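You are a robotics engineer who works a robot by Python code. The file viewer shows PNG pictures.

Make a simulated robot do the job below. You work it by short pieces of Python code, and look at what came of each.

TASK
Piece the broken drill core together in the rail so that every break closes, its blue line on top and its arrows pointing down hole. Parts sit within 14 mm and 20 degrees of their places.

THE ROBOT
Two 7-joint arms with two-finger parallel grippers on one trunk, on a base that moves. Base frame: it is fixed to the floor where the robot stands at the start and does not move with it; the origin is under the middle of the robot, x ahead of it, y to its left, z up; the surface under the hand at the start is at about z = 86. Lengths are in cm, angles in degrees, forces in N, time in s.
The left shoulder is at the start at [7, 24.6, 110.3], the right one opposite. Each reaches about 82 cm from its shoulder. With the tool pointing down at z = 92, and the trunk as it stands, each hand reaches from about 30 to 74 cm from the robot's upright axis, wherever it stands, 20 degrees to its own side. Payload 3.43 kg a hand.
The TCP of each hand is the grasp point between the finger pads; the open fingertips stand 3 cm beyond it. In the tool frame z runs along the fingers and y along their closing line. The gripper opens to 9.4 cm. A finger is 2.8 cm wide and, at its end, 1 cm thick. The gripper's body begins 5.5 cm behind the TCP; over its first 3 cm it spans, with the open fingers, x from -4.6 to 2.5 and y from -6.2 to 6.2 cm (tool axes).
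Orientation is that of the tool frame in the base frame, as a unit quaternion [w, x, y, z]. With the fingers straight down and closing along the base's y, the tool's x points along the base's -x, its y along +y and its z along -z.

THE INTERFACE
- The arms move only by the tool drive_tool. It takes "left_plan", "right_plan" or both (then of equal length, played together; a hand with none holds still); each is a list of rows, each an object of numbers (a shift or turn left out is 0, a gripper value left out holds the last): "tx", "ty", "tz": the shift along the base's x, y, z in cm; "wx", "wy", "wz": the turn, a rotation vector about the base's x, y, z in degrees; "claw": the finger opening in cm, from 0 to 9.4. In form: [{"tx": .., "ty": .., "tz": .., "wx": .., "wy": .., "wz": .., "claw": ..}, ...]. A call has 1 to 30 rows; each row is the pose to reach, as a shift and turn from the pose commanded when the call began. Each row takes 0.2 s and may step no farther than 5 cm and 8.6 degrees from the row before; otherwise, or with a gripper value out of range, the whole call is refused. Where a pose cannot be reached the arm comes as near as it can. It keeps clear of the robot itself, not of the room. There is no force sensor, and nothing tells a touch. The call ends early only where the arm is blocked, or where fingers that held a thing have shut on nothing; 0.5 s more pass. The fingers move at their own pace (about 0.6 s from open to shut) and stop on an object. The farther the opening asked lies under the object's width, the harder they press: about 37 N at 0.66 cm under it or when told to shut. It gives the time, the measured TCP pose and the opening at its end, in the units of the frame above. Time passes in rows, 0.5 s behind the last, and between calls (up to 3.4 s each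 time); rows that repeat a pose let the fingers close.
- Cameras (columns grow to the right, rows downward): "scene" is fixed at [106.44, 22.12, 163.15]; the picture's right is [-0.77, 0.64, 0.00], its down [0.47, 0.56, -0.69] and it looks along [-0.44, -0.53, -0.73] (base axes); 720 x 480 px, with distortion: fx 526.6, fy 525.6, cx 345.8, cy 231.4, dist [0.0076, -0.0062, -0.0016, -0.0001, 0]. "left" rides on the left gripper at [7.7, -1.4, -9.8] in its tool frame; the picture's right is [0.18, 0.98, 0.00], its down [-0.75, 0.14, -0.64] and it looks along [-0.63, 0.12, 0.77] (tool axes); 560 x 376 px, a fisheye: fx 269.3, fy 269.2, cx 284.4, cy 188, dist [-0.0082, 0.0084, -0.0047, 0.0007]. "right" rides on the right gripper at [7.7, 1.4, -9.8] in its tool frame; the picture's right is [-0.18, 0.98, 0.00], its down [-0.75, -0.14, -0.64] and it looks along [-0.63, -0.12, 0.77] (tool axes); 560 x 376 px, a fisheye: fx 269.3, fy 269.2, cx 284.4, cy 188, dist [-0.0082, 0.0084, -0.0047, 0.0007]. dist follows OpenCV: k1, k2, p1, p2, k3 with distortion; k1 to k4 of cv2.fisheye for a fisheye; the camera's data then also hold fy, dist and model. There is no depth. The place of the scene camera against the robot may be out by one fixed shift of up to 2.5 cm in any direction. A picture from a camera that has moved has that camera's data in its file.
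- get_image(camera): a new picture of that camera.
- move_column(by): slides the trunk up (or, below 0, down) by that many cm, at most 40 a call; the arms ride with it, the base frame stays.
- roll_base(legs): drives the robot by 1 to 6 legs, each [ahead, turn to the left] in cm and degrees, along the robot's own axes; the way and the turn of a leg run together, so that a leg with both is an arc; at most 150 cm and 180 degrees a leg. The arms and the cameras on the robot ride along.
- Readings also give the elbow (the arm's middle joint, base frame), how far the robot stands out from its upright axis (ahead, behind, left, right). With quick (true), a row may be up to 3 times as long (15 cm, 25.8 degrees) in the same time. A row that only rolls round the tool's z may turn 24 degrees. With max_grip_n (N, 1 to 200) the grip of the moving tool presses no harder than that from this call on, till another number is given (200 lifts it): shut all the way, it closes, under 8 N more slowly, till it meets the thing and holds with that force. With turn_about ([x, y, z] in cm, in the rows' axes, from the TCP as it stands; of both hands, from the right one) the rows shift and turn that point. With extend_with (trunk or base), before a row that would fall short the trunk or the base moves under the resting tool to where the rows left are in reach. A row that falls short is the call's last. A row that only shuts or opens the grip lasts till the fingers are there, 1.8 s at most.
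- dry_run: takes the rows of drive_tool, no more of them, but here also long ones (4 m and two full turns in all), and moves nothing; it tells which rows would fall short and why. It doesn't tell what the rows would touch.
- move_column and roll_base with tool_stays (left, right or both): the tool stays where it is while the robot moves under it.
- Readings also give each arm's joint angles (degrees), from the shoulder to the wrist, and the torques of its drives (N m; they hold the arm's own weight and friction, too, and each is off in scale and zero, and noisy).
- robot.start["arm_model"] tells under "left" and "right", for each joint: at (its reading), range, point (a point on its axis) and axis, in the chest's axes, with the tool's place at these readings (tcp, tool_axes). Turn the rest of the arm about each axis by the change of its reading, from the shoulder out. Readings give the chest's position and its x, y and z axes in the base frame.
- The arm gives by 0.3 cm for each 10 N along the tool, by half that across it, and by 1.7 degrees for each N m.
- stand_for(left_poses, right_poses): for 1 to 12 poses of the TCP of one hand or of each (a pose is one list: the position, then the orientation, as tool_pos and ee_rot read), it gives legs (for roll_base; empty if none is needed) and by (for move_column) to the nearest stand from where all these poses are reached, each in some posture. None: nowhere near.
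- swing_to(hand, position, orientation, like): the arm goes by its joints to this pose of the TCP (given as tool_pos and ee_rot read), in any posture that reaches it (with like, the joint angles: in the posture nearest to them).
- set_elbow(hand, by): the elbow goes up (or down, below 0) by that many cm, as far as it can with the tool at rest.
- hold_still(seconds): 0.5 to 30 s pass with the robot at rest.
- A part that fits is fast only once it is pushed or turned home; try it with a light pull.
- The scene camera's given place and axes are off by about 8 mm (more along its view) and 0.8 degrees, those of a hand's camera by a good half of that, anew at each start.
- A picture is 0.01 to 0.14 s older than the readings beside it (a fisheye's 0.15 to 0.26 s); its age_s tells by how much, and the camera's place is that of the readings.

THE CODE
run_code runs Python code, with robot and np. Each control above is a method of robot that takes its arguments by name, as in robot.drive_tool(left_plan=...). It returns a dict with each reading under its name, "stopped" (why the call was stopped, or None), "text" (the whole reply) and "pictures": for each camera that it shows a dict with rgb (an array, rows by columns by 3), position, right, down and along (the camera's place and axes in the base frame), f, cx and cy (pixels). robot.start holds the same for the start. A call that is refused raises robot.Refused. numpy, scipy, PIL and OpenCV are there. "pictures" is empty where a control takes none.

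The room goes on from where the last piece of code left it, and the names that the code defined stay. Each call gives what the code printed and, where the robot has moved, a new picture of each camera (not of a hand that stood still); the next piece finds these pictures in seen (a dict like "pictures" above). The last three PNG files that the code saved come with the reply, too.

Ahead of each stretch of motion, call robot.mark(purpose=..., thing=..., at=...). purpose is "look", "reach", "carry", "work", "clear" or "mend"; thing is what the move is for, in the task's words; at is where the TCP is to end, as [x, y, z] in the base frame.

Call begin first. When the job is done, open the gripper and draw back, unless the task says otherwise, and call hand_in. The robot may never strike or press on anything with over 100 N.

Request:
begin()

```text
The code runs in /workdir/runs/start0.
t: 0.0
left_tool_pos: [42.39, -1.98, 112.57]
left_ee_rot: [0.0, 0.0, 1.0, 0.0]
left_finger_gap: 9.39
left_joint angles: [161.9, -4.1, 42.0, 88.1, 17.4, -90.4, 70.4]
left_joint torques: [14.59, 5.5, 1.28, -10.58, 0.02, 0.07, 0.04]
left_elbow: [17.95, 20.76, 137.06]
right_tool_pos: [39.82, -46.29, 117.19]
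right_ee_rot: [0.0, 0.0, 1.0, 0.001]
right_finger_gap: 9.4
right_joint angles: [169.6, -4.3, -40.9, 93.9, 39.7, -97.3, -12.1]
right_joint torques: [11.82, -3.13, -0.52, -8.14, -0.03, -0.01, 0.01]
right_elbow: [14.54, -24.4, 138.38]
trunk travel left (down, up): [-68.3, 15.7]
robot x, y, heading: [-0.16, -0.15, -0.3]
stands out: [47.9, 27.2, 30.9, 52.5]
chest position: [0.13, 0.06, 110.35]
chest axes: [[1.0, 0.0, -0.0001], [0.0, 1.0, 0.0001], [0.0001, -0.0001, 1.0]]
at 0 s; pictures: scene, right, left
```

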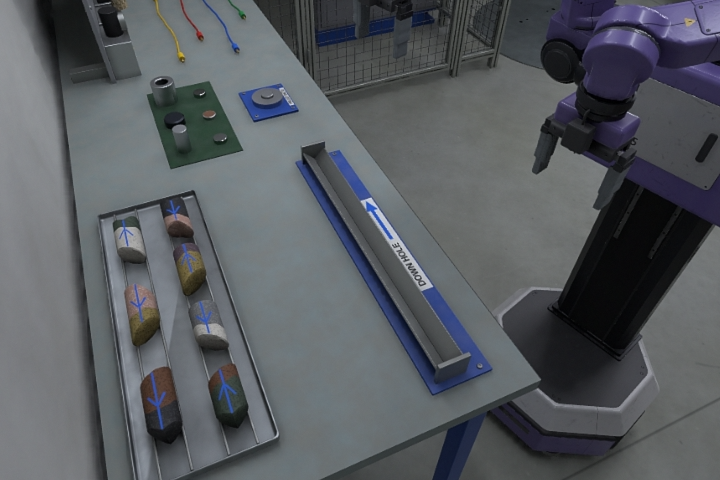

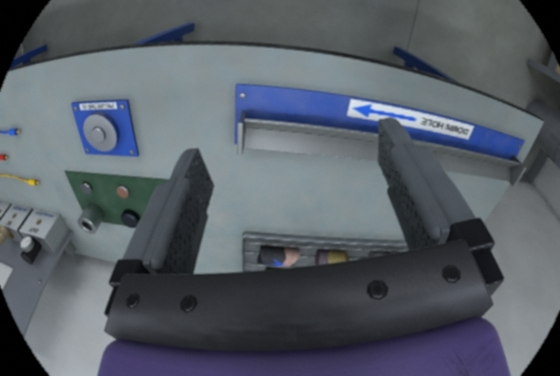

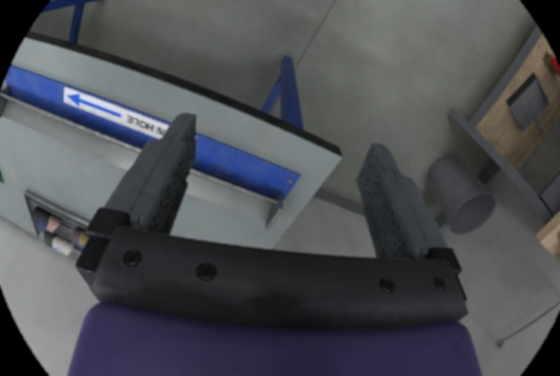

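```python
import cv2, json
from PIL import Image
st=robot.start
print(st.keys())
for k,p in st['pictures'].items():
    print(k,{a:(b if a!='rgb' else b.shape) for a,b in p.items()})
print(st['arm_model'])
def crop(img,x0,y0,x1,y1,s,name):
    c=cv2.resize(img[y0:y1,x0:x1],None,fx=s,fy=s,interpolation=cv2.INTER_CUBIC)
    Image.fromarray(np.clip(c,0,255).astype(np.uint8)).save(name)
ims=[robot.get_image(camera='scene') for i in range(8)]
print(ims[0].keys())
```

```text
dict_keys(['stopped', 'text', 't', 'left_tool_pos', 'left_ee_rot', 'left_finger_gap', 'left_joint angles', 'left_joint torques', 'left_elbow', 'right_tool_pos', 'right_ee_rot', 'right_finger_gap', 'right_joint angles', 'right_joint torques', 'right_elbow', 'trunk travel left (down, up)', 'robot x, y, heading', 'stands out', 'chest position', 'chest axes', 'pictures', 'arm_model'])
scene {'position': array([106.44,  22.12, 163.15]), 'right': array([-0.7658,  0.643 ,  0.    ]), 'down': array([ 0.4667,  0.5559, -0.6879]), 'along': array([-0.4423, -0.5268, -0.7258]), 'f': 526.6, 'cx': 345.8, 'cy': 231.4, 'fy': 525.6, 'dist': array([ 0.0076, -0.0062, -0.0016, -0.0001,  0.    ]), 'model': 'radial', 'age_s': 0.081, 'rgb': (480, 720, 3)}
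right {'position': array([ 32.17, -44.93, 127.03]), 'right': array([1.833e-01, 9.830e-01, 9.000e-04]), 'down': array([ 0.7528, -0.1411,  0.6429]), 'along': array([ 0.6321, -0.1172, -0.7659]), 'f': 269.3, 'cx': 284.4, 'cy': 188.0, 'fy': 269.2, 'dist': array([-0.0082,  0.0084, -0.0047,  0.0007]), 'model': 'fisheye', 'age_s': 0.193, 'rgb': (376, 560, 3)}
left {'position': array([ 34.7 ,  -3.59, 122.37]), 'right': array([-1.857e-01,  9.826e-01,  3.000e-04]), 'down': array([0.7531, 0.1421, 0.6425]), 'along': array([ 0.6312,  0.1196, -0.7664]), 'f': 269.3, 'cx': 284.4, 'cy': 188.0, 'fy': 269.2, 'dist': array([-0.0082,  0.0084, -0.0047,  0.0007]), 'model': 'fisheye', 'age_s': 0.24, 'rgb': (376, 560, 3)}
{'left': {'at': [161.9, -4.07, 42.03, 88.1, 17.36, -90.42, 70.44], 'range': [[-66.0, 170.0], [-23.0, 147.0], [-147.0, 147.0], [2.0, 144.0], [-164.0, 164.0], [-164.0, 164.0], [-172.0, 172.0]], 'point': [[6.99, 17.72, 0.01], [6.99, 24.64, 0.0], [9.68, 24.03, 8.24], [18.01, 20.61, 26.64], [26.36, 13.29, 26.86], [42.31, -1.94, 21.31], [42.31, -1.94, 15.81]], 'axis': [[0.0, -1.0, 0.0001], [-0.9506, 0.0, 0.3105], [-0.3097, 0.0709, -0.9482], [0.6529, 0.7408, -0.1579], [-0.7011, 0.6699, 0.2443], [-0.8162, -0.2898, 0.4999], [-0.0004, 0.0002, 1.0]], 'slides': [False, False, False, False, False, False, False], 'tcp': [42.32, -1.95, 2.31], 'tool_axes': [[-1.0, 0.0, -0.0004], [0.0, 1.0, -0.0002], [0.0004, -0.0002, -1.0]]}, 'right': {'at': [169.6, -4.27, -40.92, 93.86, 39.73, -97.27, -12.1], 'range': [[-66.0, 170.0], [-23.0, 147.0], [-147.0, 147.0], [2.0, 144.0], [-164.0, 164.0], [-164.0, 164.0], [-172.0, 172.0]], 'point': [[6.99, -17.69, 0.01], [6.99, -24.61, 0.01], [8.55, -23.96, 8.53], [14.43, -24.39, 28.15], [23.01, -31.33, 29.38], [39.8, -46.27, 25.88], [39.8, -46.27, 20.38]], 'axis': [[0.0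, -1.0, 0.0001], [0.9836, 0.0, -0.1804], [0.1799, 0.0746, 0.9809], [0.6342, 0.7535, -0.1736], [0.7382, -0.6568, -0.1542], [-0.1805, -0.8471, -0.4998], [0.0009, -0.0006, -1.0]], 'slides': [False, False, False, False, False, False, False], 'tcp': [39.82, -46.28, 6.88], 'tool_axes': [[-1.0, -0.0006, -0.0009], [-0.0006, 1.0, -0.0006], [0.0009, -0.0006, -1.0]]}}
dict_keys(['stopped', 'text', 'taken', 'pictures'])
at 0 s; pictures: none, as the robot has not moved
```

```python
A=np.array([i['pictures']['scene']['rgb'] for i in ims]).astype(np.float32)
print(A.std(0).mean())
S0=A.mean(0); SC=ims[0]['pictures']['scene']
def gam(im,g=0.75,k=1.15): return np.clip(255*(im/255)**g*k,0,255)
crop(gam(S0),90,180,250,360,6,'a.png')
crop(gam(S0),110,320,290,480,6,'b.png')
crop(gam(S0),280,130,510,410,4,'c.png')
```

```text
0.7065519
at 0 s; pictures: a.png, b.png, c.png
```

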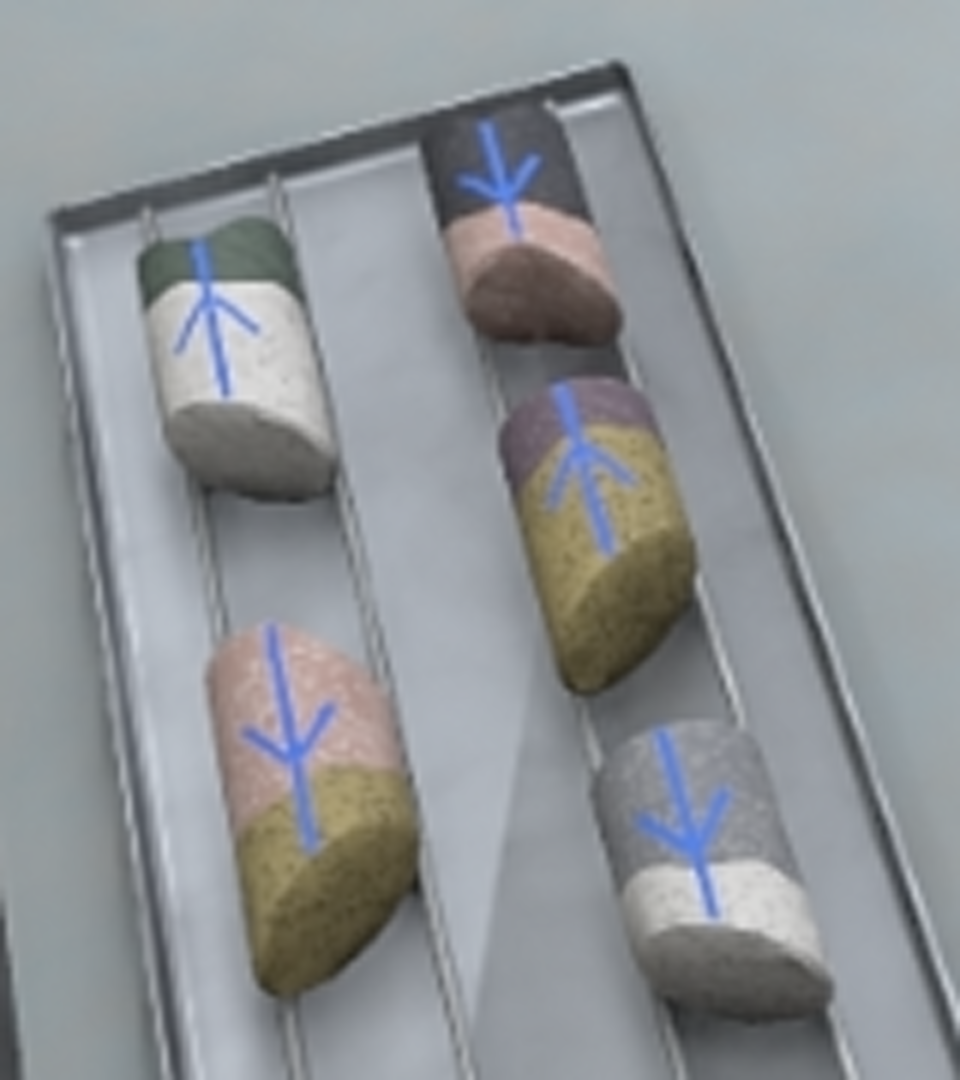

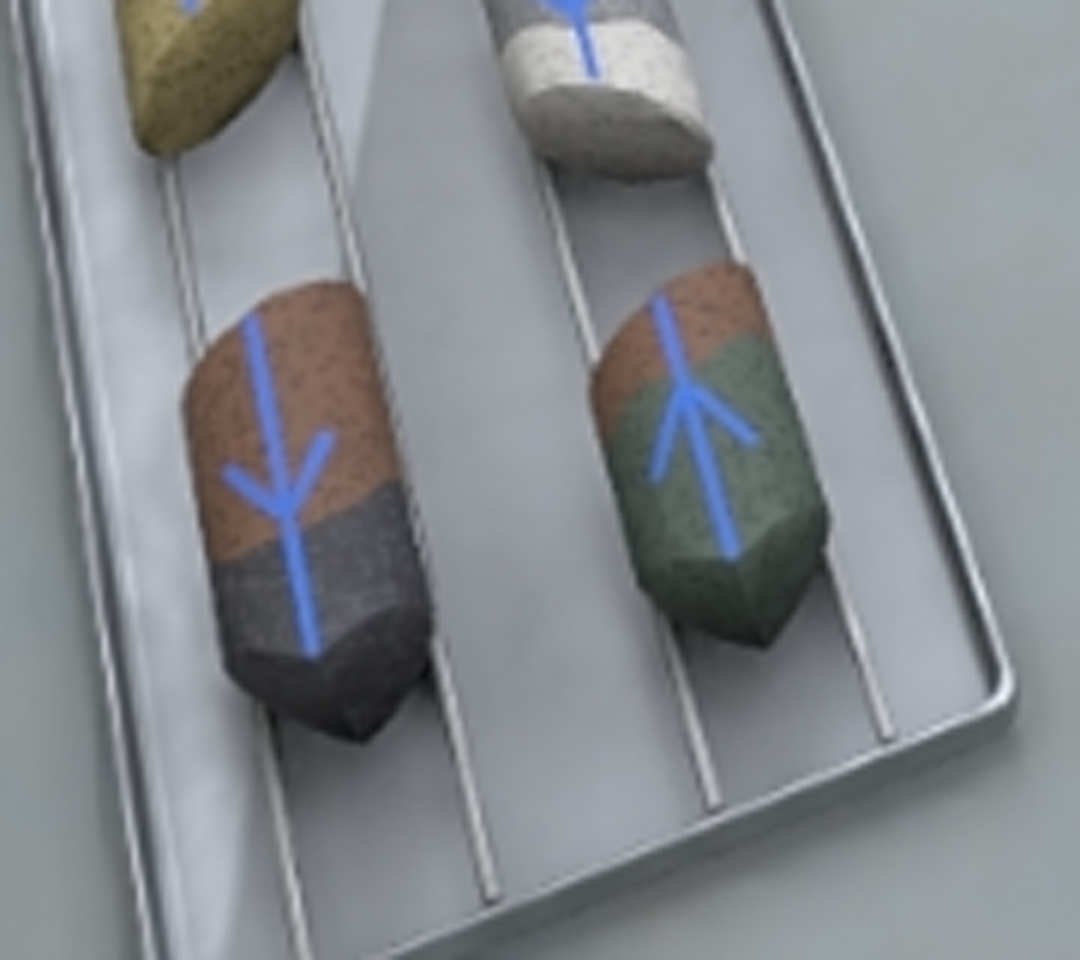

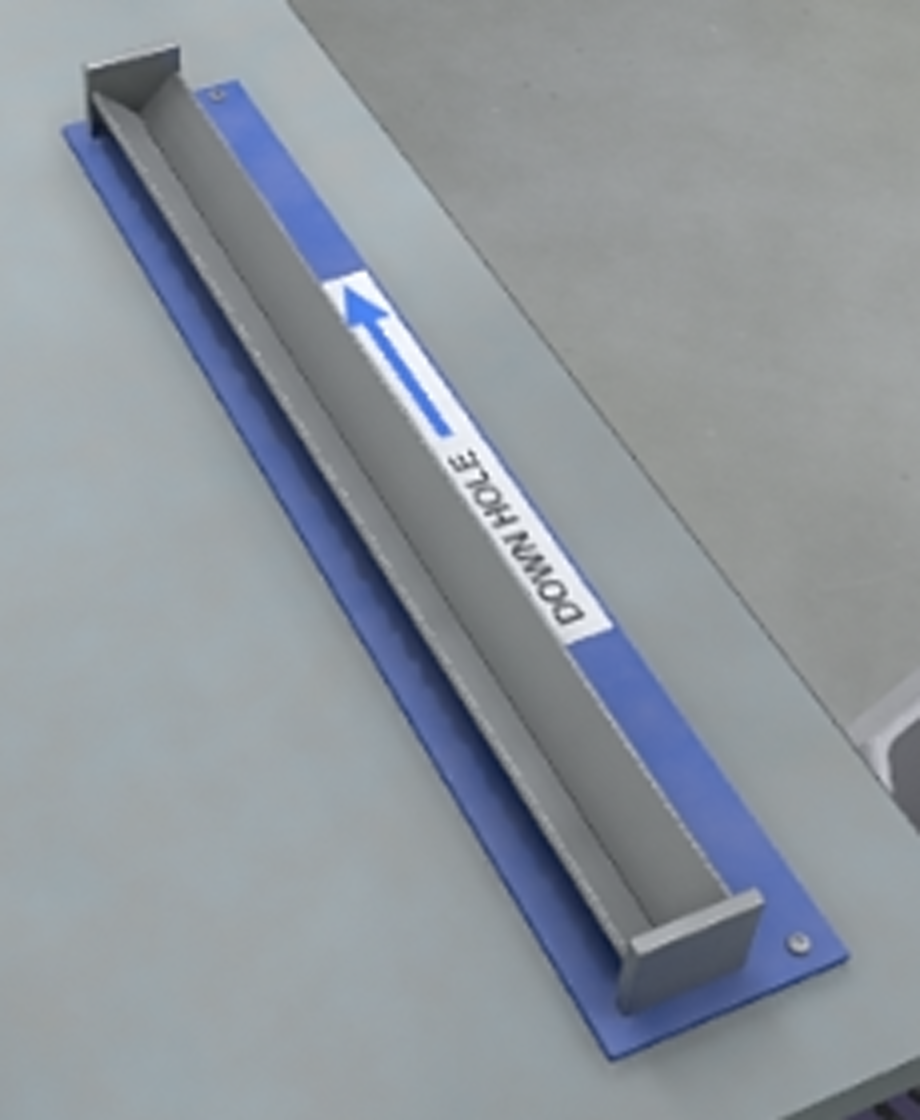

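```python
from scipy.spatial.transform import Rotation as Rot
from scipy.optimize import least_squares
def Rm(c): return np.array([c['right'],c['down'],c['along']])
def proj(c,P):
    P=np.atleast_2d(np.array(P,float)); q=(P-c['position'])@Rm(c).T
    d=c['dist']
    if c['model']=='fisheye':
        r=np.hypot(q[:,0],q[:,1]); th=np.arctan2(r,q[:,2]); td=th*(1+d[0]*th**2+d[1]*th**4+d[2]*th**6+d[3]*th**8)
        s=td/np.maximum(r,1e-9); x=q[:,0]*s; y=q[:,1]*s
    else:
        a=q[:,0]/q[:,2]; b=q[:,1]/q[:,2]; r2=a*a+b*b; k=1+d[0]*r2+d[1]*r2**2+d[4]*r2**3
        x=a*k+2*d[2]*a*b+d[3]*(r2+2*a*a); y=b*k+d[2]*(r2+2*b*b)+2*d[3]*a*b
    return np.stack([c['f']*x+c['cx'],c['fy']*y+c['cy']],1)
def ray(c,uv):
    uv=np.atleast_2d(np.array(uv,float)); K=np.array([[c['f'],0,c['cx']],[0,c['fy'],c['cy']],[0,0,1]])
    if c['model']=='fisheye': n=cv2.fisheye.undistortPoints(uv[:,None],K,np.array(c['dist']))[:,0]
    else: n=cv2.undistortPoints(uv[:,None],K,np.array(c['dist']))[:,0]
    v=np.c_[n,np.ones(len(n))]@Rm(c); return v/np.linalg.norm(v,axis=1)[:,None]
def onz(c,uv,z):
    v=ray(c,uv); return c['position']+v*((z-c['position'][2])/v[:,2])[:,None]
def tri(obs):
    M=np.zeros((3,3));b=np.zeros(3);L=[]
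    for c,uv in obs:
        v=ray(c,uv)[0];N=np.eye(3)-np.outer(v,v);M+=N;b+=N@c['position'];L.append((N,c['position']))
    p=np.linalg.solve(M,b);return p,[round(float(np.linalg.norm(N@(p-o))),2) for N,o in L]
def avg(cam,n=6):
    L=[robot.get_image(camera=cam)['pictures'][cam] for i in range(n)]
    c=dict(L[-1]); c['rgb']=np.mean([l['rgb'].astype(np.float32) for l in L],0); return c
SC=dict(SC);SC['rgb']=S0
R0=avg('right');L0=avg('left')
def zoom(c,x0,y0,x1,y1,s,name,pts=None,lines=None,step=10,g=True):
    im=c['rgb'].astype(np.float32); im=gam(im) if g else im
    z=np.clip(cv2.resize(im[y0:y1,x0:x1],None,fx=s,fy=s,interpolation=cv2.INTER_CUBIC),0,255).astype(np.uint8).copy()
    f=lambda u,v:(int(round((u-x0+.5)*s-.5)),int(round((v-y0+.5)*s-.5)))
    for u in range((x0//step+1)*step,x1,step):
        a=f(u,y0)[0]; cv2.line(z,(a,0),(a,8),(255,255,0),1); cv2.putText(z,str(u),(a-12,20),0,0.38,(255,255,0),1)
    for v in range((y0//step+1)*step,y1,step):
        a=f(x0,v)[1]; cv2.line(z,(0,a),(8,a),(255,255,0),1); cv2.putText(z,str(v),(10,a+4),0,0.38,(255,255,0),1)
    if pts is not None:
        for u,v in pts: cv2.circle(z,f(u,v),2,(255,0,0),-1)
    if lines is not None:
        for l in lines: cv2.polylines(z,[np.array([f(u,v) for u,v in l],np.int32)],False,(255,0,0),1,cv2.LINE_AA)
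    Image.fromarray(z).save(name)
np.set_printoptions(precision=2,suppress=True,linewidth=150)
zoom(R0,220,70,400,290,5,'a.png')
zoom(R0,400,80,560,220,6,'b.png')
zoom(L0,0,40,350,280,3,'c.png',step=20)
print(onz(SC,[[295.3,162],[339.5,150],[492,369],[432.5,394]],86.3))
print(onz(SC,[[98.5,215.5],[193,190.5],[279,434]],87.5))
print(onz(SC,[[540,381]],86))
```

```text
[[ 54.35 -57.96  86.3 ]
 [ 43.74 -54.87  86.3 ]
 [ 61.26   4.93  86.3 ]
 [ 71.74   1.75  86.3 ]]
[[ 96.02 -68.5   87.5 ]
 [ 77.58 -62.97  87.5 ]
 [ 93.84  -7.94  87.5 ]]
[[56.92 11.12 86.  ]]
at 0 s; pictures: a.png, b.png, c.png
```

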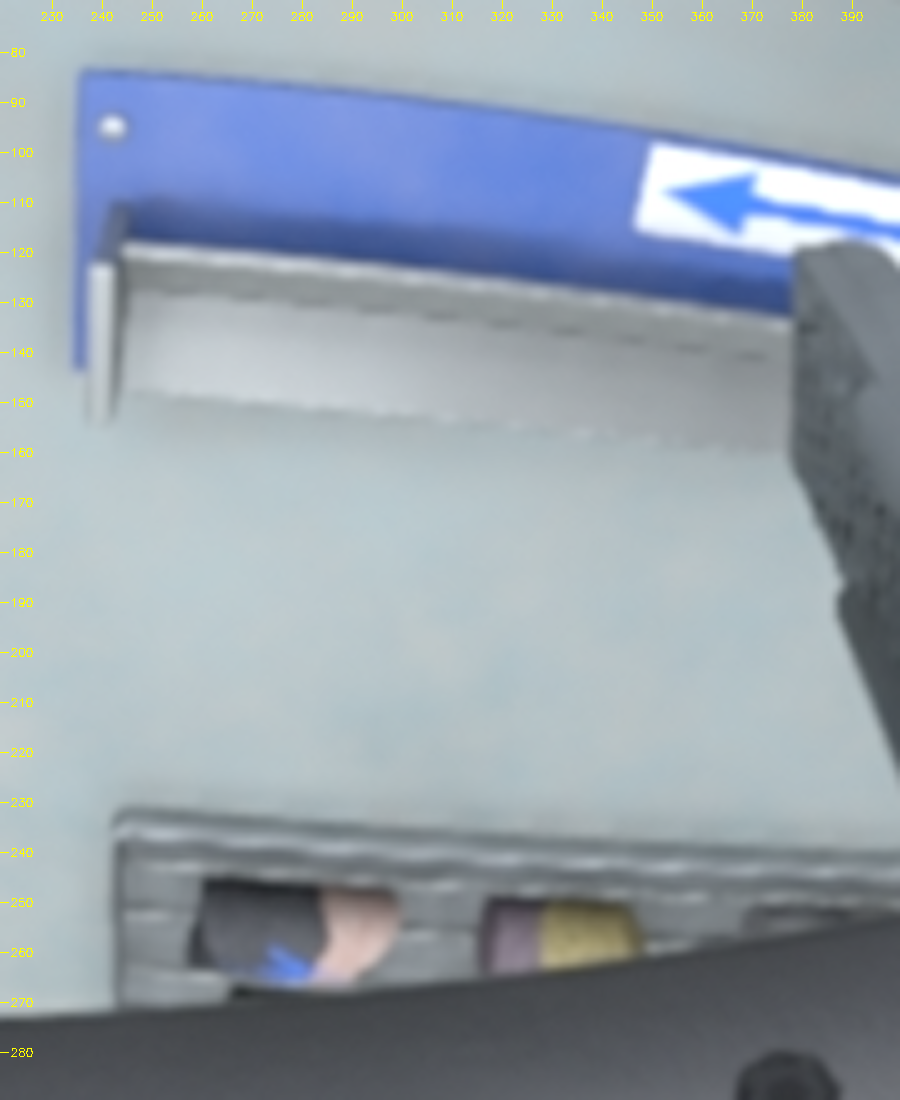

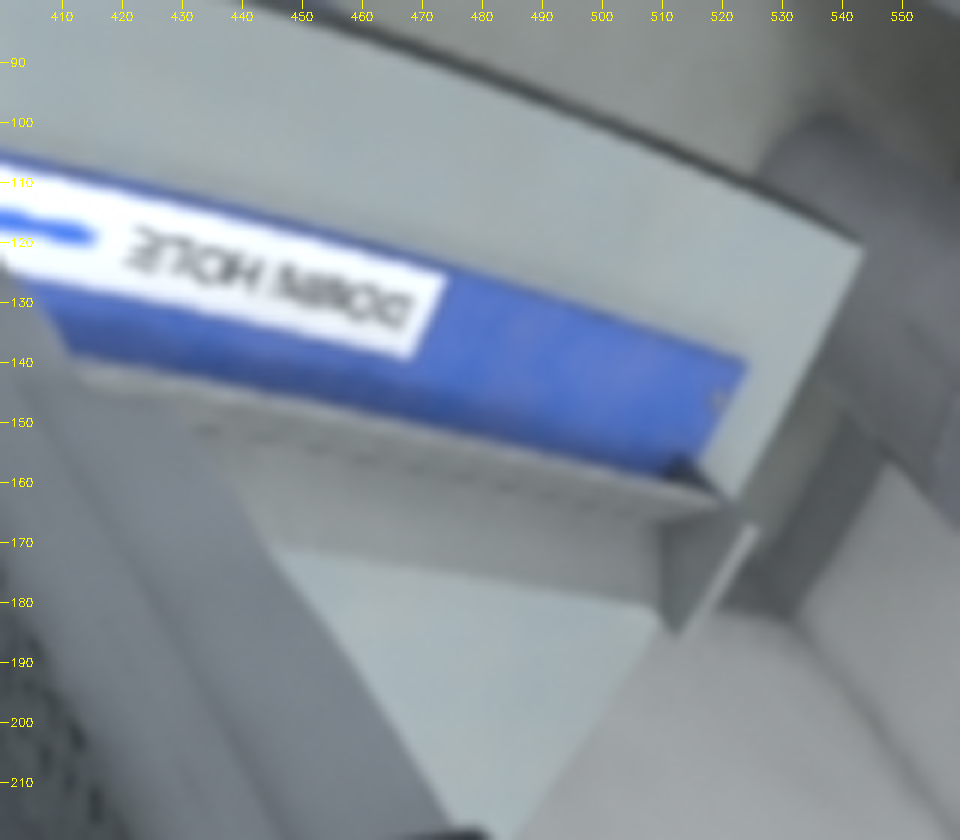

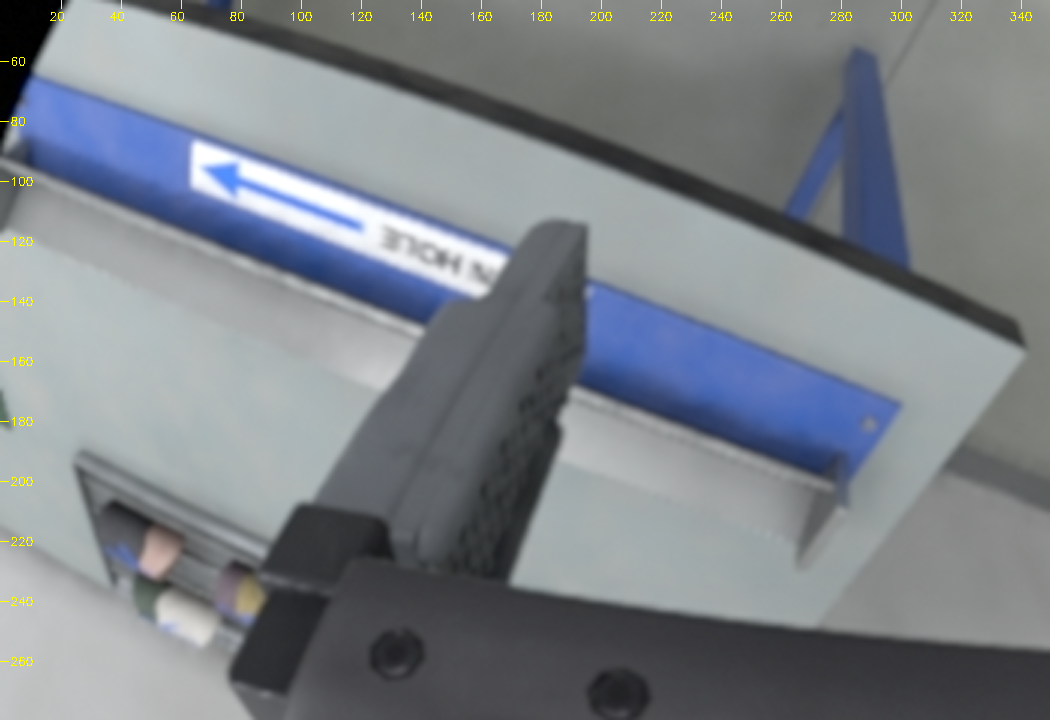

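```python
zoom(SC,288,135,388,225,10,'a.png',step=5)
zoom(SC,410,320,510,410,10,'b.png',step=5)
zoom(SC,480,0,720,480,2,'c.png',step=20)
```

```text
at 0 s; pictures: a.png, b.png, c.png
```

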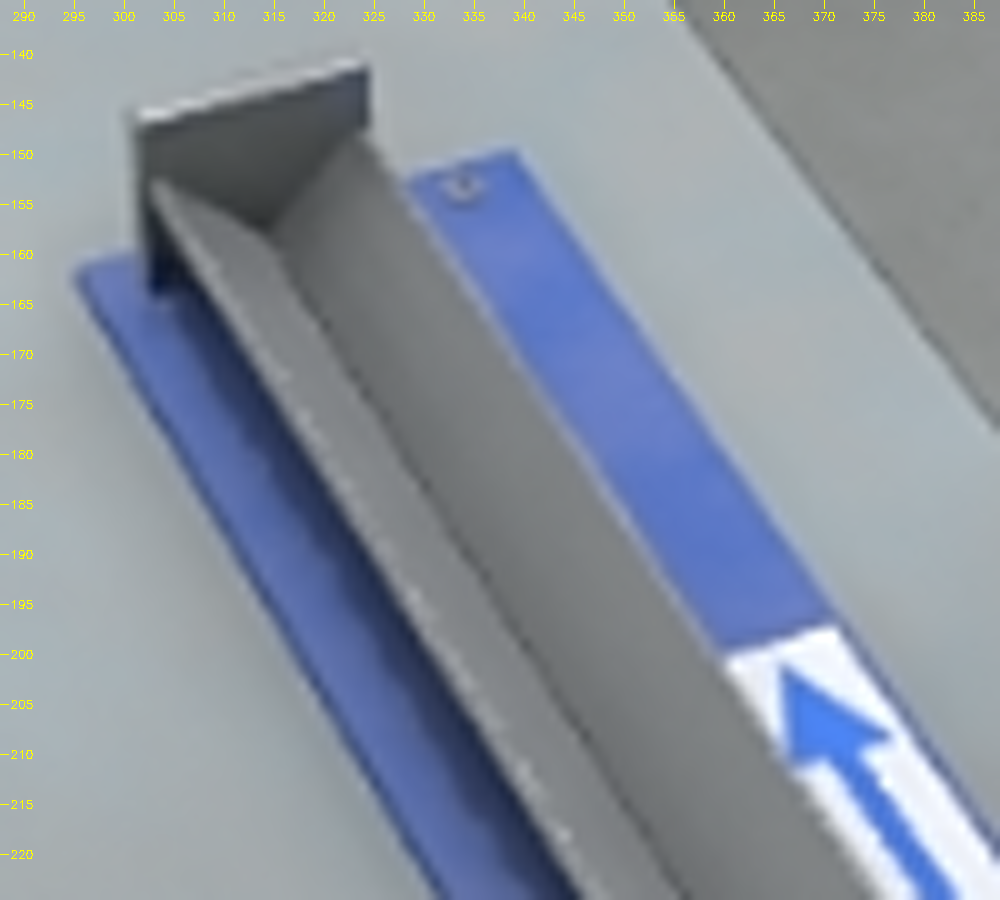

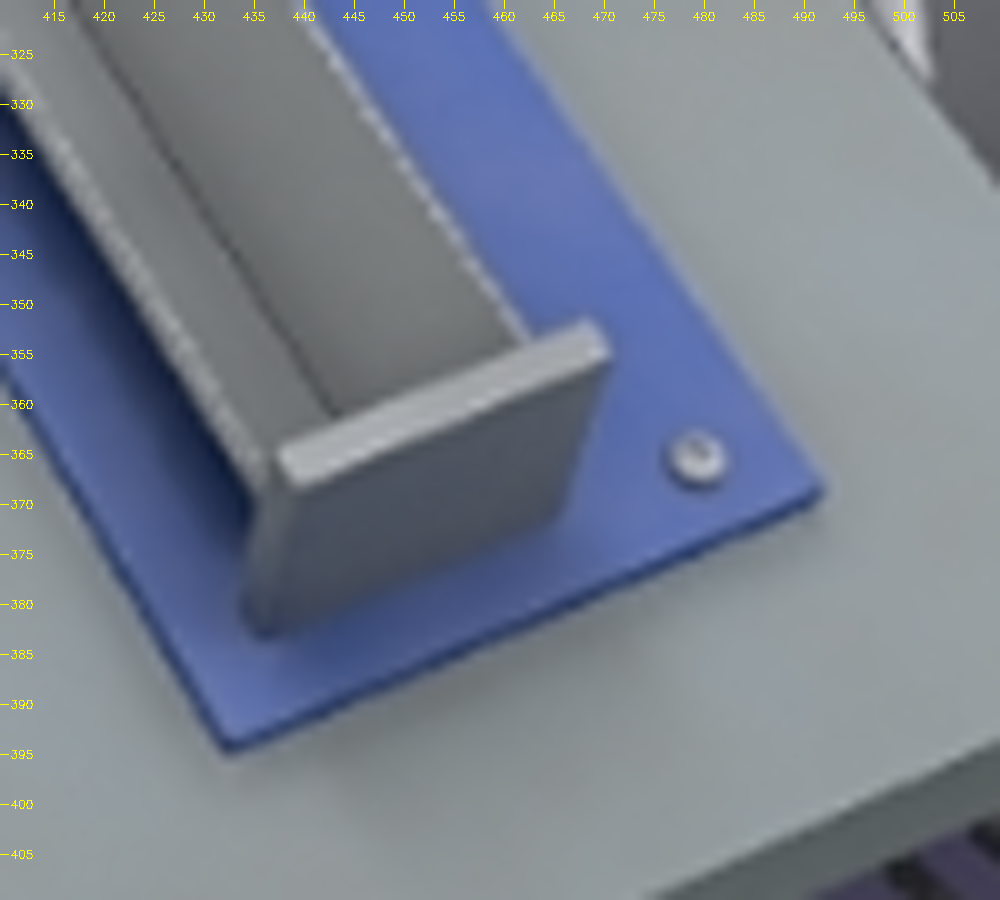

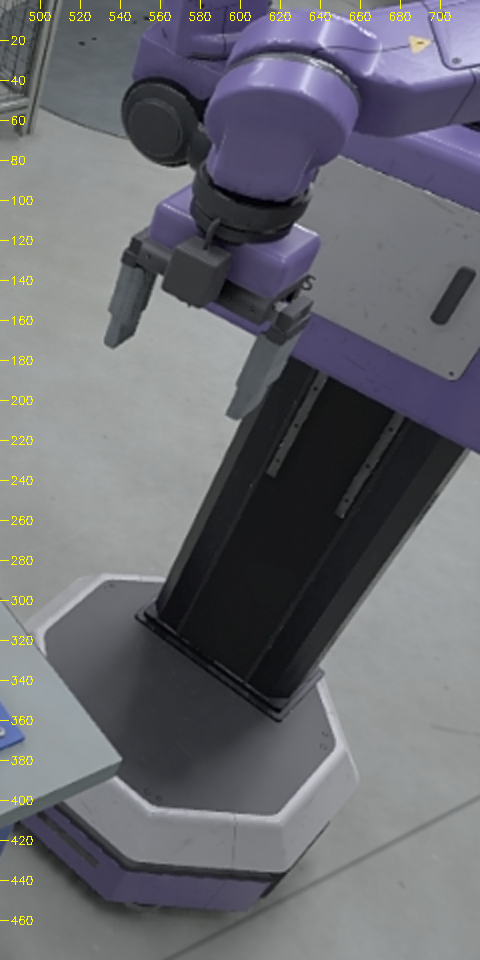

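```python
def adj(c,p):
    # p: shift (camera axes, cm) and rotation (camera axes, deg)
    M=Rm(c); U,_,Vt=np.linalg.svd(M); M=U@Vt
    d=dict(c); d['position']=c['position']+np.array(p[:3])@M
    M2=Rot.from_rotvec(np.radians(p[3:6])).as_matrix().T@M
    d['right'],d['down'],d['along']=M2; return d
G0=dict(x0=59.5,y0=-27,psi=-16.3,zp=86.3,a=7.3,b=3.7,Lp=31.1,Li=29,t=.6,w=2.9,zt=91,zv=86.8,we=2.4,ze=89.2,su=5.5,sv=30,lu=7,lv=12,lu2=3.6,au=5.3,av0=-11.3,av1=-0.5,tu=-13,tv=36,zT=86,
        ku=27.5,kv=-29,kz=87.5,kw=19.2,kl=57.4)
def W(g,u,v,z):
    a=np.radians(g['psi']); return np.array([g['x0']+u*np.cos(a)-v*np.sin(a),g['y0']+u*np.sin(a)+v*np.cos(a),z])
def UV(g,P):
    P=np.atleast_2d(P);a=np.radians(g['psi']);d=P[:,:2]-[g['x0'],g['y0']]
    return np.c_[d@[np.cos(a),np.sin(a)],d@[-np.sin(a),np.cos(a)],P[:,2]]
PT=dict(p1='-a,-Lp,zp',p2='-a,Lp,zp',p3='b,-Lp,zp',p4='b,Lp,zp',s1='-su,-sv,zp+.2',s2='-su,sv,zp+.2',l1='-lu,-lv,zp',l2='-lu,lv,zp',l3='-lu2,-lv,zp',l4='-lu2,lv,zp',
 a0='-au,av0,zp',a1='-au,av1,zp',tc='tu,tv,zT',
 e1='w,-Li,zt',e2='-w,-Li,zt',e3='w,-Li,zp',e4='-w,-Li,zp',e5='-w,-Li-t,zt',e6='w,-Li-t,zt',v0='0,-Li,zv',v1='we,-Li,ze',v2='-we,-Li,ze',
 f1='w,Li,zt',f2='-w,Li,zt',f3='w,Li+t,zt',f4='-w,Li+t,zt',f5='w,Li+t,zp',f6='-w,Li+t,zp',f7='w,Li,zp',f8='-w,Li,zp',v3='we,Li,ze',v4='0,Li,zv',v5='-we,Li,ze',
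 k1='ku,kv,kz',k2='ku+kw,kv,kz',k3='ku,kv+kl,kz',k4='ku+kw,kv+kl,kz')
PTc={k:compile(v,'x','eval') for k,v in PT.items()}
def pt(g,k): return W(g,*eval(PTc[k],{},g))
OBS=[('scene',SC,dict(p1=(339.2,149.4),p2=(492.2,368),p3=(295,161.7),p4=(432.6,393.6),s1=(334,153),s2=(479.4,365.2),l1=(371,197.1),l2=(432.8,286.4),a0=(365.5,200.7),a1=(391.3,238.5),tc=(540,380.7),
  e1=(301.2,147.2),e2=(324.6,141.4),e3=(302.8,164.3),v0=(314.7,158),v1=(303.8,152.6),v2=(323,147.7),f1=(437.2,364.8),f2=(468.6,351.5),f3=(439.3,368.6),f4=(471,355.2),f5=(435.7,384),f6=(465.3,371.2),f7=(433.5,380.5),
  k1=(193.3,190.3),k2=(98,215.7),k3=(280,435.5))),
 ('right',R0,dict(p1=(235.5,83.5),p2=(524.3,140),p3=(234.3,143.5),s1=(242.2,95),s2=(519.3,146.2),l1=(350,98),l2=(474.3,125.5),l3=(346.5,115.7),l4=(468.3,139.5),a0=(351.5,107.7),a1=(415.7,119.3),tc=(543.5,121.3),
  e2=(242,122),e5=(237.8,122),e1=(241.3,154.3),e4=(245.3,109.7),f2=(524.3,167),f1=(512,186),v4=(509.5,167),k1=(242.5,234.7))),
 ('left',L0,dict(p2=(300.3,174),s2=(289.5,181),l1=(63.5,86.7),l3=(63,102),a0=(66,95.5),a1=(120.5,115.3),tc=(341.5,156.3),k1=(25.3,193),f1=(265.5,229.5)))]
def ba(OBS,g0,verbose=True):
    keys=list(g0); n=len(keys); x0=np.r_[[g0[k] for k in keys],np.zeros(18)]
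    idx=dict(scene=0,right=1,left=2)
    def un(x): return dict(zip(keys,x[:n])),{k:x[n+6*i:n+6*i+6] for k,i in idx.items()}
    def res(x):
        g,C=un(x); r=[]
        for cam,c,o in OBS:
            ca=adj(c,C[cam]); r.append(((proj(ca,[pt(g,k) for k in o])-np.array(list(o.values())))/0.5).ravel())
        r.append(C['scene']/[1.5,1.5,1.8,.5,.5,.5]);r.append(C['right']/[.3,.3,.4,.3,.3,.3]);r.append(C['left']/[.3,.3,.4,.3,.3,.3])
        r.append((x[:n]-x0[:n])/10); r.append([(g['zp']-g['zT']-.35)/.1])
        return np.concatenate(r)
    s=least_squares(res,x0,loss='soft_l1'); g,C=un(s.x)
    sd=np.sqrt(np.diag(np.linalg.inv(s.jac.T@s.jac)))
    if verbose:
        print({k:(round(float(g[k]),2),round(float(e),2)) for k,e in zip(keys,sd)}); print(C)
        for cam,c,o in OBS:
            e=proj(adj(c,C[cam]),[pt(g,k) for k in o])-np.array(list(o.values())); print(cam,{k:round(float(np.linalg.norm(a)),1) for k,a in zip(o,e)})
    return g,C
g,C=ba(OBS,G0)
```

```text
{'x0': (58.37, 0.46), 'y0': (-27.18, 0.27), 'psi': (-16.44, 0.28), 'zp': (87.67, 0.55), 'a': (6.89, 0.1), 'b': (3.86, 0.08), 'Lp': (30.53, 0.35), 'Li': (28.75, 0.32), 't': (0.62, 0.05), 'w': (2.71, 0.04), 'zt': (92.41, 0.51), 'zv': (88.66, 0.56), 'we': (2.26, 0.08), 'ze': (90.78, 0.54), 'su': (5.14, 0.08), 'sv': (29.43, 0.33), 'lu': (6.54, 0.1), 'lv': (12.89, 0.15), 'lu2': (3.48, 0.09), 'au': (5.01, 0.08), 'av0': (-12.28, 0.16), 'av1': (-0.46, 0.08), 'tu': (-12.71, 0.17), 'tv': (35.01, 0.41), 'zT': (87.07, 0.57), 'ku': (26.98, 0.32), 'kv': (-28.95, 0.34), 'kz': (88.24, 0.58), 'kw': (18.98, 0.24), 'kl': (56.68, 0.65)}
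{'scene': array([ 0.61, -0.06,  2.22,  0.61,  0.06, -0.07]), 'right': array([-0.11, -0.17,  0.29, -0.15,  0.11, -0.32]), 'left': array([ 0.09,  0.3 , -0.2 , -0.  , -0.01,  0.59])}
scene {'p1': 0.0, 'p2': 0.4, 'p3': 0.7, 'p4': 0.3, 's1': 0.3, 's2': 0.2, 'l1': 0.1, 'l2': 0.6, 'a0': 0.2, 'a1': 0.5, 'tc': 0.6, 'e1': 0.3, 'e2': 0.3, 'e3': 0.1, 'v0': 0.9, 'v1': 0.1, 'v2': 0.0, 'f1': 0.1, 'f2': 0.4, 'f3': 0.3, 'f4': 0.2, 'f5': 0.4, 'f6': 0.3, 'f7': 0.3, 'k1': 0.3, 'k2': 0.0, 'k3': 0.1}
right {'p1': 0.1, 'p2': 0.6, 'p3': 0.3, 's1': 0.1, 's2': 0.2, 'l1': 0.2, 'l2': 0.4, 'l3': 0.6, 'l4': 0.7, 'a0': 0.3, 'a1': 0.2, 'tc': 0.3, 'e2': 0.4, 'e5': 0.2, 'e1': 0.3, 'e4': 0.9, 'f2': 0.1, 'f1': 0.6, 'v4': 0.5, 'k1': 0.4}
left {'p2': 0.7, 's2': 0.4, 'l1': 0.2, 'l3': 0.3, 'a0': 0.2, 'a1': 0.4, 'tc': 0.5, 'k1': 0.3, 'f1': 1.2}
at 0 s; pictures: none, as the robot has not moved
```

```python
def q2R(q): return Rot.from_quat([q[1],q[2],q[3],q[0]]).as_matrix()
def R2q(R): q=Rot.from_matrix(R).as_quat(); return [float(q[3]),float(q[0]),float(q[1]),float(q[2])]
def fingers(p,R,gap):
    L=[]
    for s in(-1,1):
        y=s*gap/2
        L.append([[-1.4,y,-3],[-1.4,y,3],[1.4,y,3],[1.4,y,-3]]);L.append([[-1.4,y,3],[-1.4,y+s,3],[1.4,y+s,3],[1.4,y,3]])
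    return [np.array(l)@R.T+p for l in L]
pl,Rl=np.array(st['left_tool_pos']),q2R(st['left_ee_rot']);pr,Rr=np.array(st['right_tool_pos']),q2R(st['right_ee_rot'])
zoom(SC,520,105,650,225,8,'a.png',lines=[proj(adj(SC,C['scene']),l) for l in fingers(pl,Rl,9.4)])
zoom(L0,70,90,480,330,3,'b.png',lines=[proj(adj(L0,C['left']),l) for l in fingers(pl,Rl,9.4)],step=20)
zoom(R0,95,90,505,330,3,'c.png',lines=[proj(adj(R0,C['right']),l) for l in fingers(pr,Rr,9.4)],step=20)
```

```text
at 0 s; pictures: a.png, b.png, c.png
```

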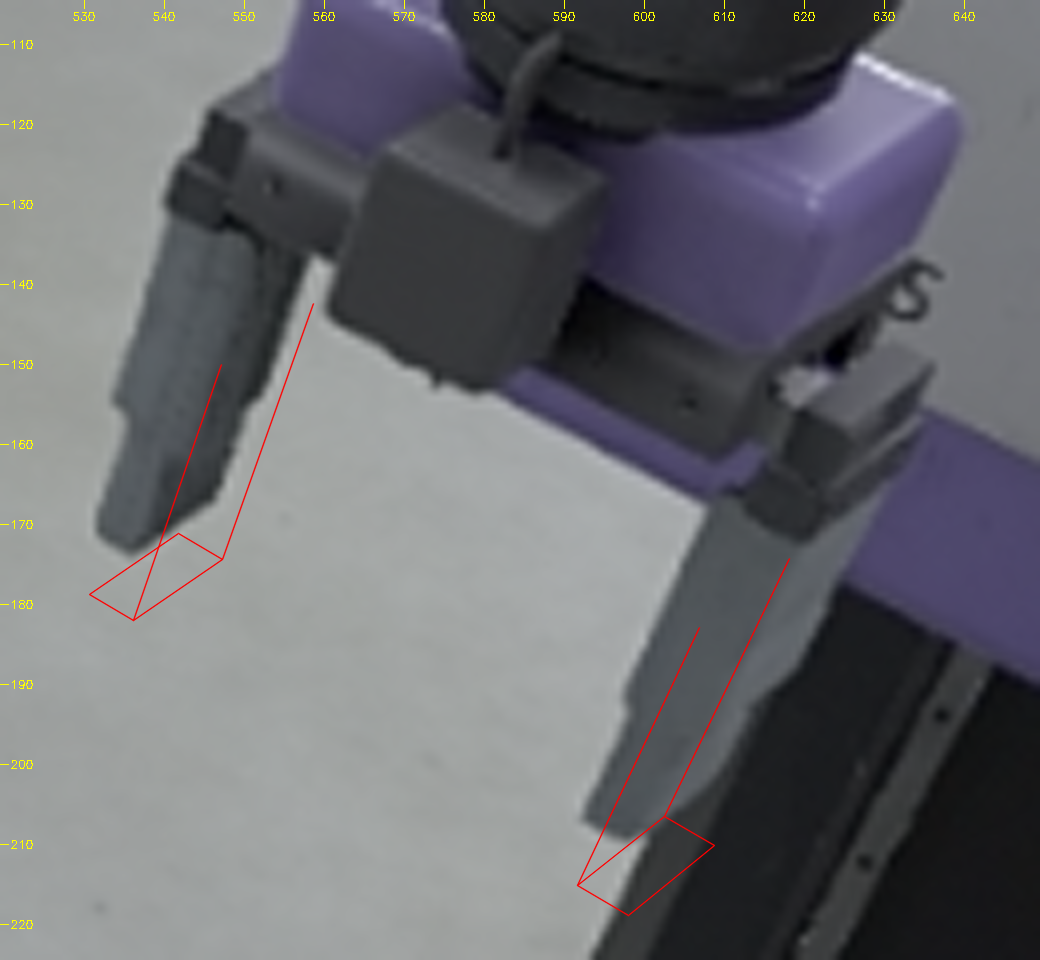

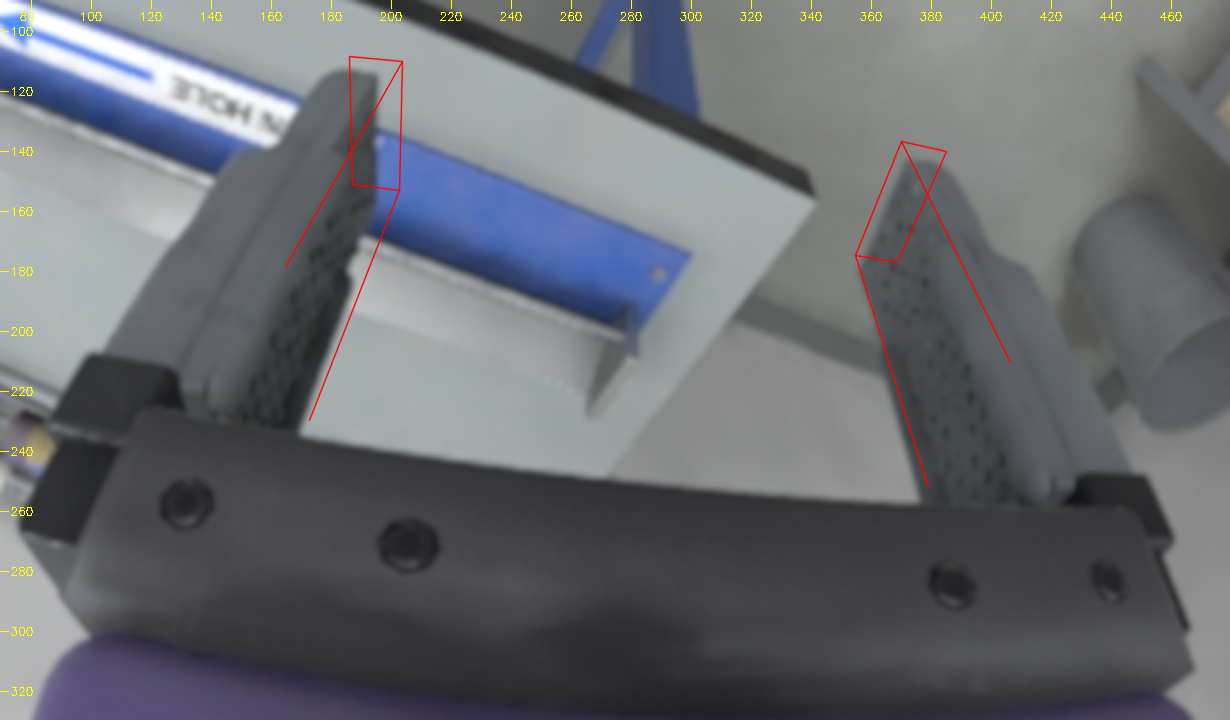

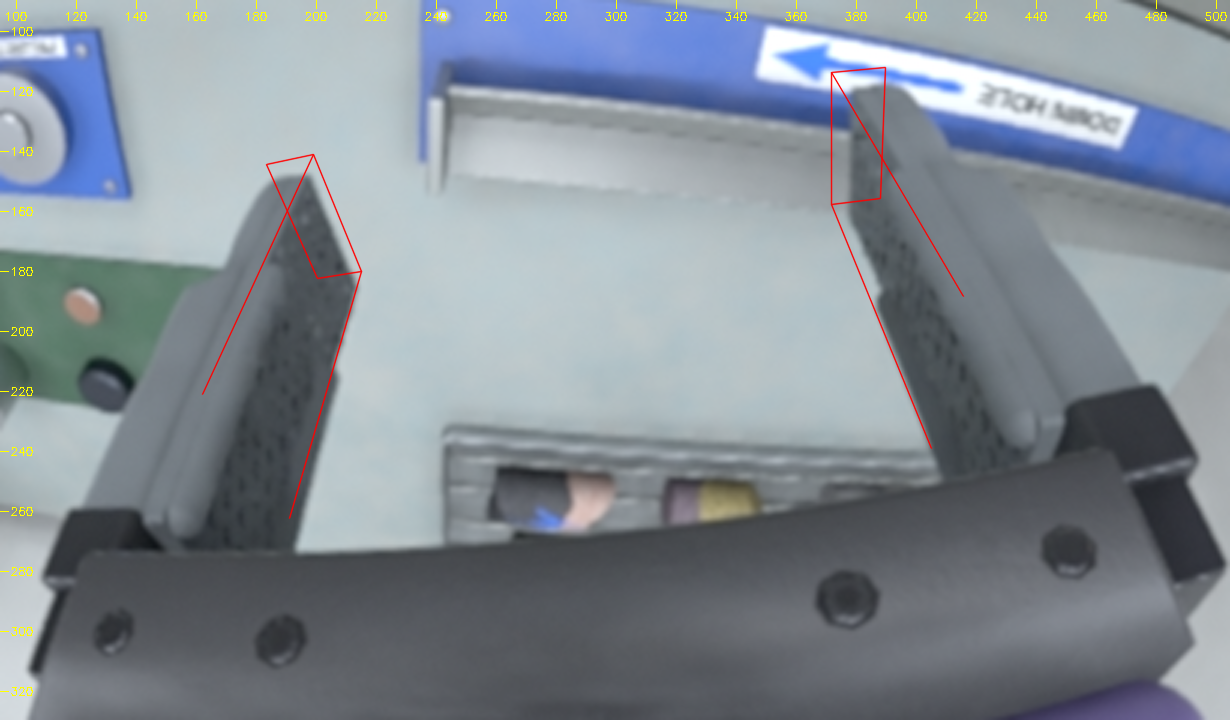

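```python
# finger observations: (cam, camdict, tcp pos, tool R, gap, [(sx,sy,outer,(u,v))])
FO=[('scene',SC,pl,Rl,9.4,[(-1,-1,0,(536,174)),(1,-1,0,(546.5,167)),(-1,-1,1,(531,171)),(-1,1,0,(592.2,207.2)),(-1,1,1,(598,210.3))]),
    ('left',L0,pl,Rl,9.4,[(1,-1,0,(195.7,113.7)),(-1,-1,0,(195,157)),(1,1,0,(372,141.7)),(-1,1,0,(356.3,178))]),
    ('right',R0,pr,Rr,9.4,[(1,-1,0,(197.5,147.3)),(-1,-1,0,(213.3,185)),(1,1,0,(378,118.7)),(-1,1,0,(377.5,161))])]
G0.update(fw=1.35,fl=3.0,fg=0.0)
def ba(OBS,g0,verbose=True,free={}):
    keys=list(g0); n=len(keys); fk=list(free); x0=np.r_[[g0[k] for k in keys],np.zeros(18),np.ravel([free[k] for k in fk])]
    m=len(x0); x0=np.r_[x0,np.zeros(6*len(OBS))]
    idx=dict(scene=0,right=1,left=2)
    def un(x): return dict(zip(keys,x[:n])),{k:x[n+6*i:n+6*i+6] for k,i in idx.items()},dict(zip(fk,x[n+18:m].reshape(-1,3))),x[m:].reshape(-1,6)
    def errs(x):
        g,C,F,D=un(x); r=[]
        for (cam,c,o),d in zip(OBS,D):
            ca=adj(c,C[cam]+(d if cam!='scene' else 0)); r.append(proj(ca,[F[k] if k in F else pt(g,k) for k in o])-np.array(list(o.values())))
        for cam,c,p,R,gap,o in FO:
            P=np.array([[sx*g['fw'],sy*(gap/2+g['fg']+ou*.95),g['fl']] for sx,sy,ou,_ in o])@R.T+p
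            r.append((proj(adj(c,C[cam]),P)-np.array([a[3] for a in o]))*(0.7 if cam=='scene' else .4))
        return r
    def res(x):
        g,C,F,D=un(x); r=[e.ravel()/.5 for e in errs(x)]
        r.append(C['scene']/[1.5,1.5,1.8,.5,.5,.5]);r.append(C['right']/[.3,.3,.4,.3,.3,.3]);r.append(C['left']/[.3,.3,.4,.3,.3,.3])
        r.append((x[:n]-x0[:n])/10); r.append([(g['zp']-g['zT']-.4)/.15,(g['fw']-1.35)/.07,(g['fl']-3)/.07,g['fg']/.05,(g['zT']-86)/1.0])
        r.append((D/[.05,.05,.05,.1,.1,.1]).ravel()); r.append((x[n+18:m]-x0[n+18:m])/10)
        return np.concatenate(r)
    s=least_squares(res,x0,loss='soft_l1',f_scale=2); g,C,F,D=un(s.x)
    sd=np.sqrt(np.diag(np.linalg.inv(s.jac.T@s.jac)))
    if verbose:
        print(' '.join(f"{k}={g[k]:.2f}({e:.2f})" for k,e in zip(keys,sd))); print(C)
        for e,o in zip(errs(s.x),[list(o[2]) for o in OBS]+[range(9)]*len(FO)): print(' '.join(f"{k}:{np.linalg.norm(a):.1f}" for k,a in zip(o,e)))
    return g,C,F
g,C,F=ba(OBS,G0)
SA=adj(SC,C['scene'])
def top(c,g,u0,u1,v0,v1,z,s,name=None,grid=True):
    # picture: columns = v, rows = u
    vv,uu=np.meshgrid(np.arange(v0,v1,1/s),np.arange(u0,u1,1/s)); P=W(g,uu.ravel(),vv.ravel(),np.full(uu.size,z)).T
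    m=proj(c,P).astype(np.float32).reshape(*uu.shape,2)
    im=np.clip(cv2.remap(gam(c['rgb'].astype(np.float32)).astype(np.float32),m[...,0],m[...,1],cv2.INTER_CUBIC),0,255).astype(np.uint8).copy()
    if grid:
        for v in range(int(np.ceil(v0)),int(v1)+1):
            a=int((v-v0)*s); cv2.line(im,(a,0),(a,10 if v%5==0 else 5),(255,255,0),1)
            if v%(5 if s<30 else 1)==0: cv2.putText(im,str(v),(a-10,22),0,.4,(255,255,0),1)
        for u in range(int(np.ceil(u0)),int(u1)+1):
            a=int((u-u0)*s); cv2.line(im,(0,a),(10 if u%5==0 else 5,a),(255,255,0),1)
            if u%(5 if s<30 else 1)==0: cv2.putText(im,str(u),(12,a+4),0,.4,(255,255,0),1)
    if name: Image.fromarray(im).save(name)
    return im
top(SA,g,22,50,-32,32,g['zT']+5.2,20,'a.png')
top(SA,g,22,50,-32,32,g['zT']+.6,20,'b.png');
```

```text
x0=58.83(0.13) y0=-27.09(0.07) psi=-16.57(0.16) zp=86.47(0.15) a=6.99(0.06) b=3.91(0.06) Lp=30.98(0.10) Li=29.18(0.09) t=0.64(0.05) w=2.74(0.03) zt=91.28(0.15) zv=87.48(0.20) we=2.29(0.08) ze=89.62(0.19) su=5.21(0.06) sv=29.87(0.10) lu=6.63(0.06) lv=13.07(0.05) lu2=3.53(0.07) au=5.08(0.06) av0=-12.46(0.07) av1=-0.49(0.07) tu=-12.88(0.09) tv=35.53(0.13) zT=85.80(0.17) ku=27.34(0.13) kv=-29.38(0.14) kz=87.07(0.24) kw=19.29(0.12) kl=57.54(0.20) fw=1.33(0.03) fl=2.96(0.07) fg=0.06(0.03)
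{'scene': array([0.35, 1.1 , 1.47, 0.66, 0.02, 0.1 ]), 'right': array([-0.19, -0.47,  0.75, -0.08, -0.02, -0.21]), 'left': array([ 0.23,  0.01,  0.38, -0.03,  0.15,  0.66])}
p1:0.1 p2:0.5 p3:0.6 p4:0.3 s1:0.3 s2:0.1 l1:0.2 l2:0.5 a0:0.2 a1:0.4 tc:0.5 e1:0.2 e2:0.3 e3:0.1 v0:0.9 v1:0.1 v2:0.1 f1:0.2 f2:0.3 f3:0.3 f4:0.2 f5:0.4 f6:0.4 f7:0.3 k1:0.4 k2:0.2 k3:0.0
p1:0.2 p2:0.6 p3:0.3 s1:0.1 s2:0.2 l1:0.2 l2:0.5 l3:0.6 l4:0.7 a0:0.3 a1:0.3 tc:0.4 e2:0.4 e5:0.2 e1:0.3 e4:0.9 f2:0.1 f1:0.6 v4:0.5 k1:0.3
p2:0.8 s2:0.4 l1:0.3 l3:0.3 a0:0.2 a1:0.3 tc:0.5 k1:0.8 f1:1.1
0:0.3 1:0.2 2:0.3 3:0.2 4:0.1
0:0.2 1:0.4 2:0.4 3:0.3
0:0.2 1:0.0 2:0.1 3:0.2
at 0 s; pictures: a.png, b.png
```

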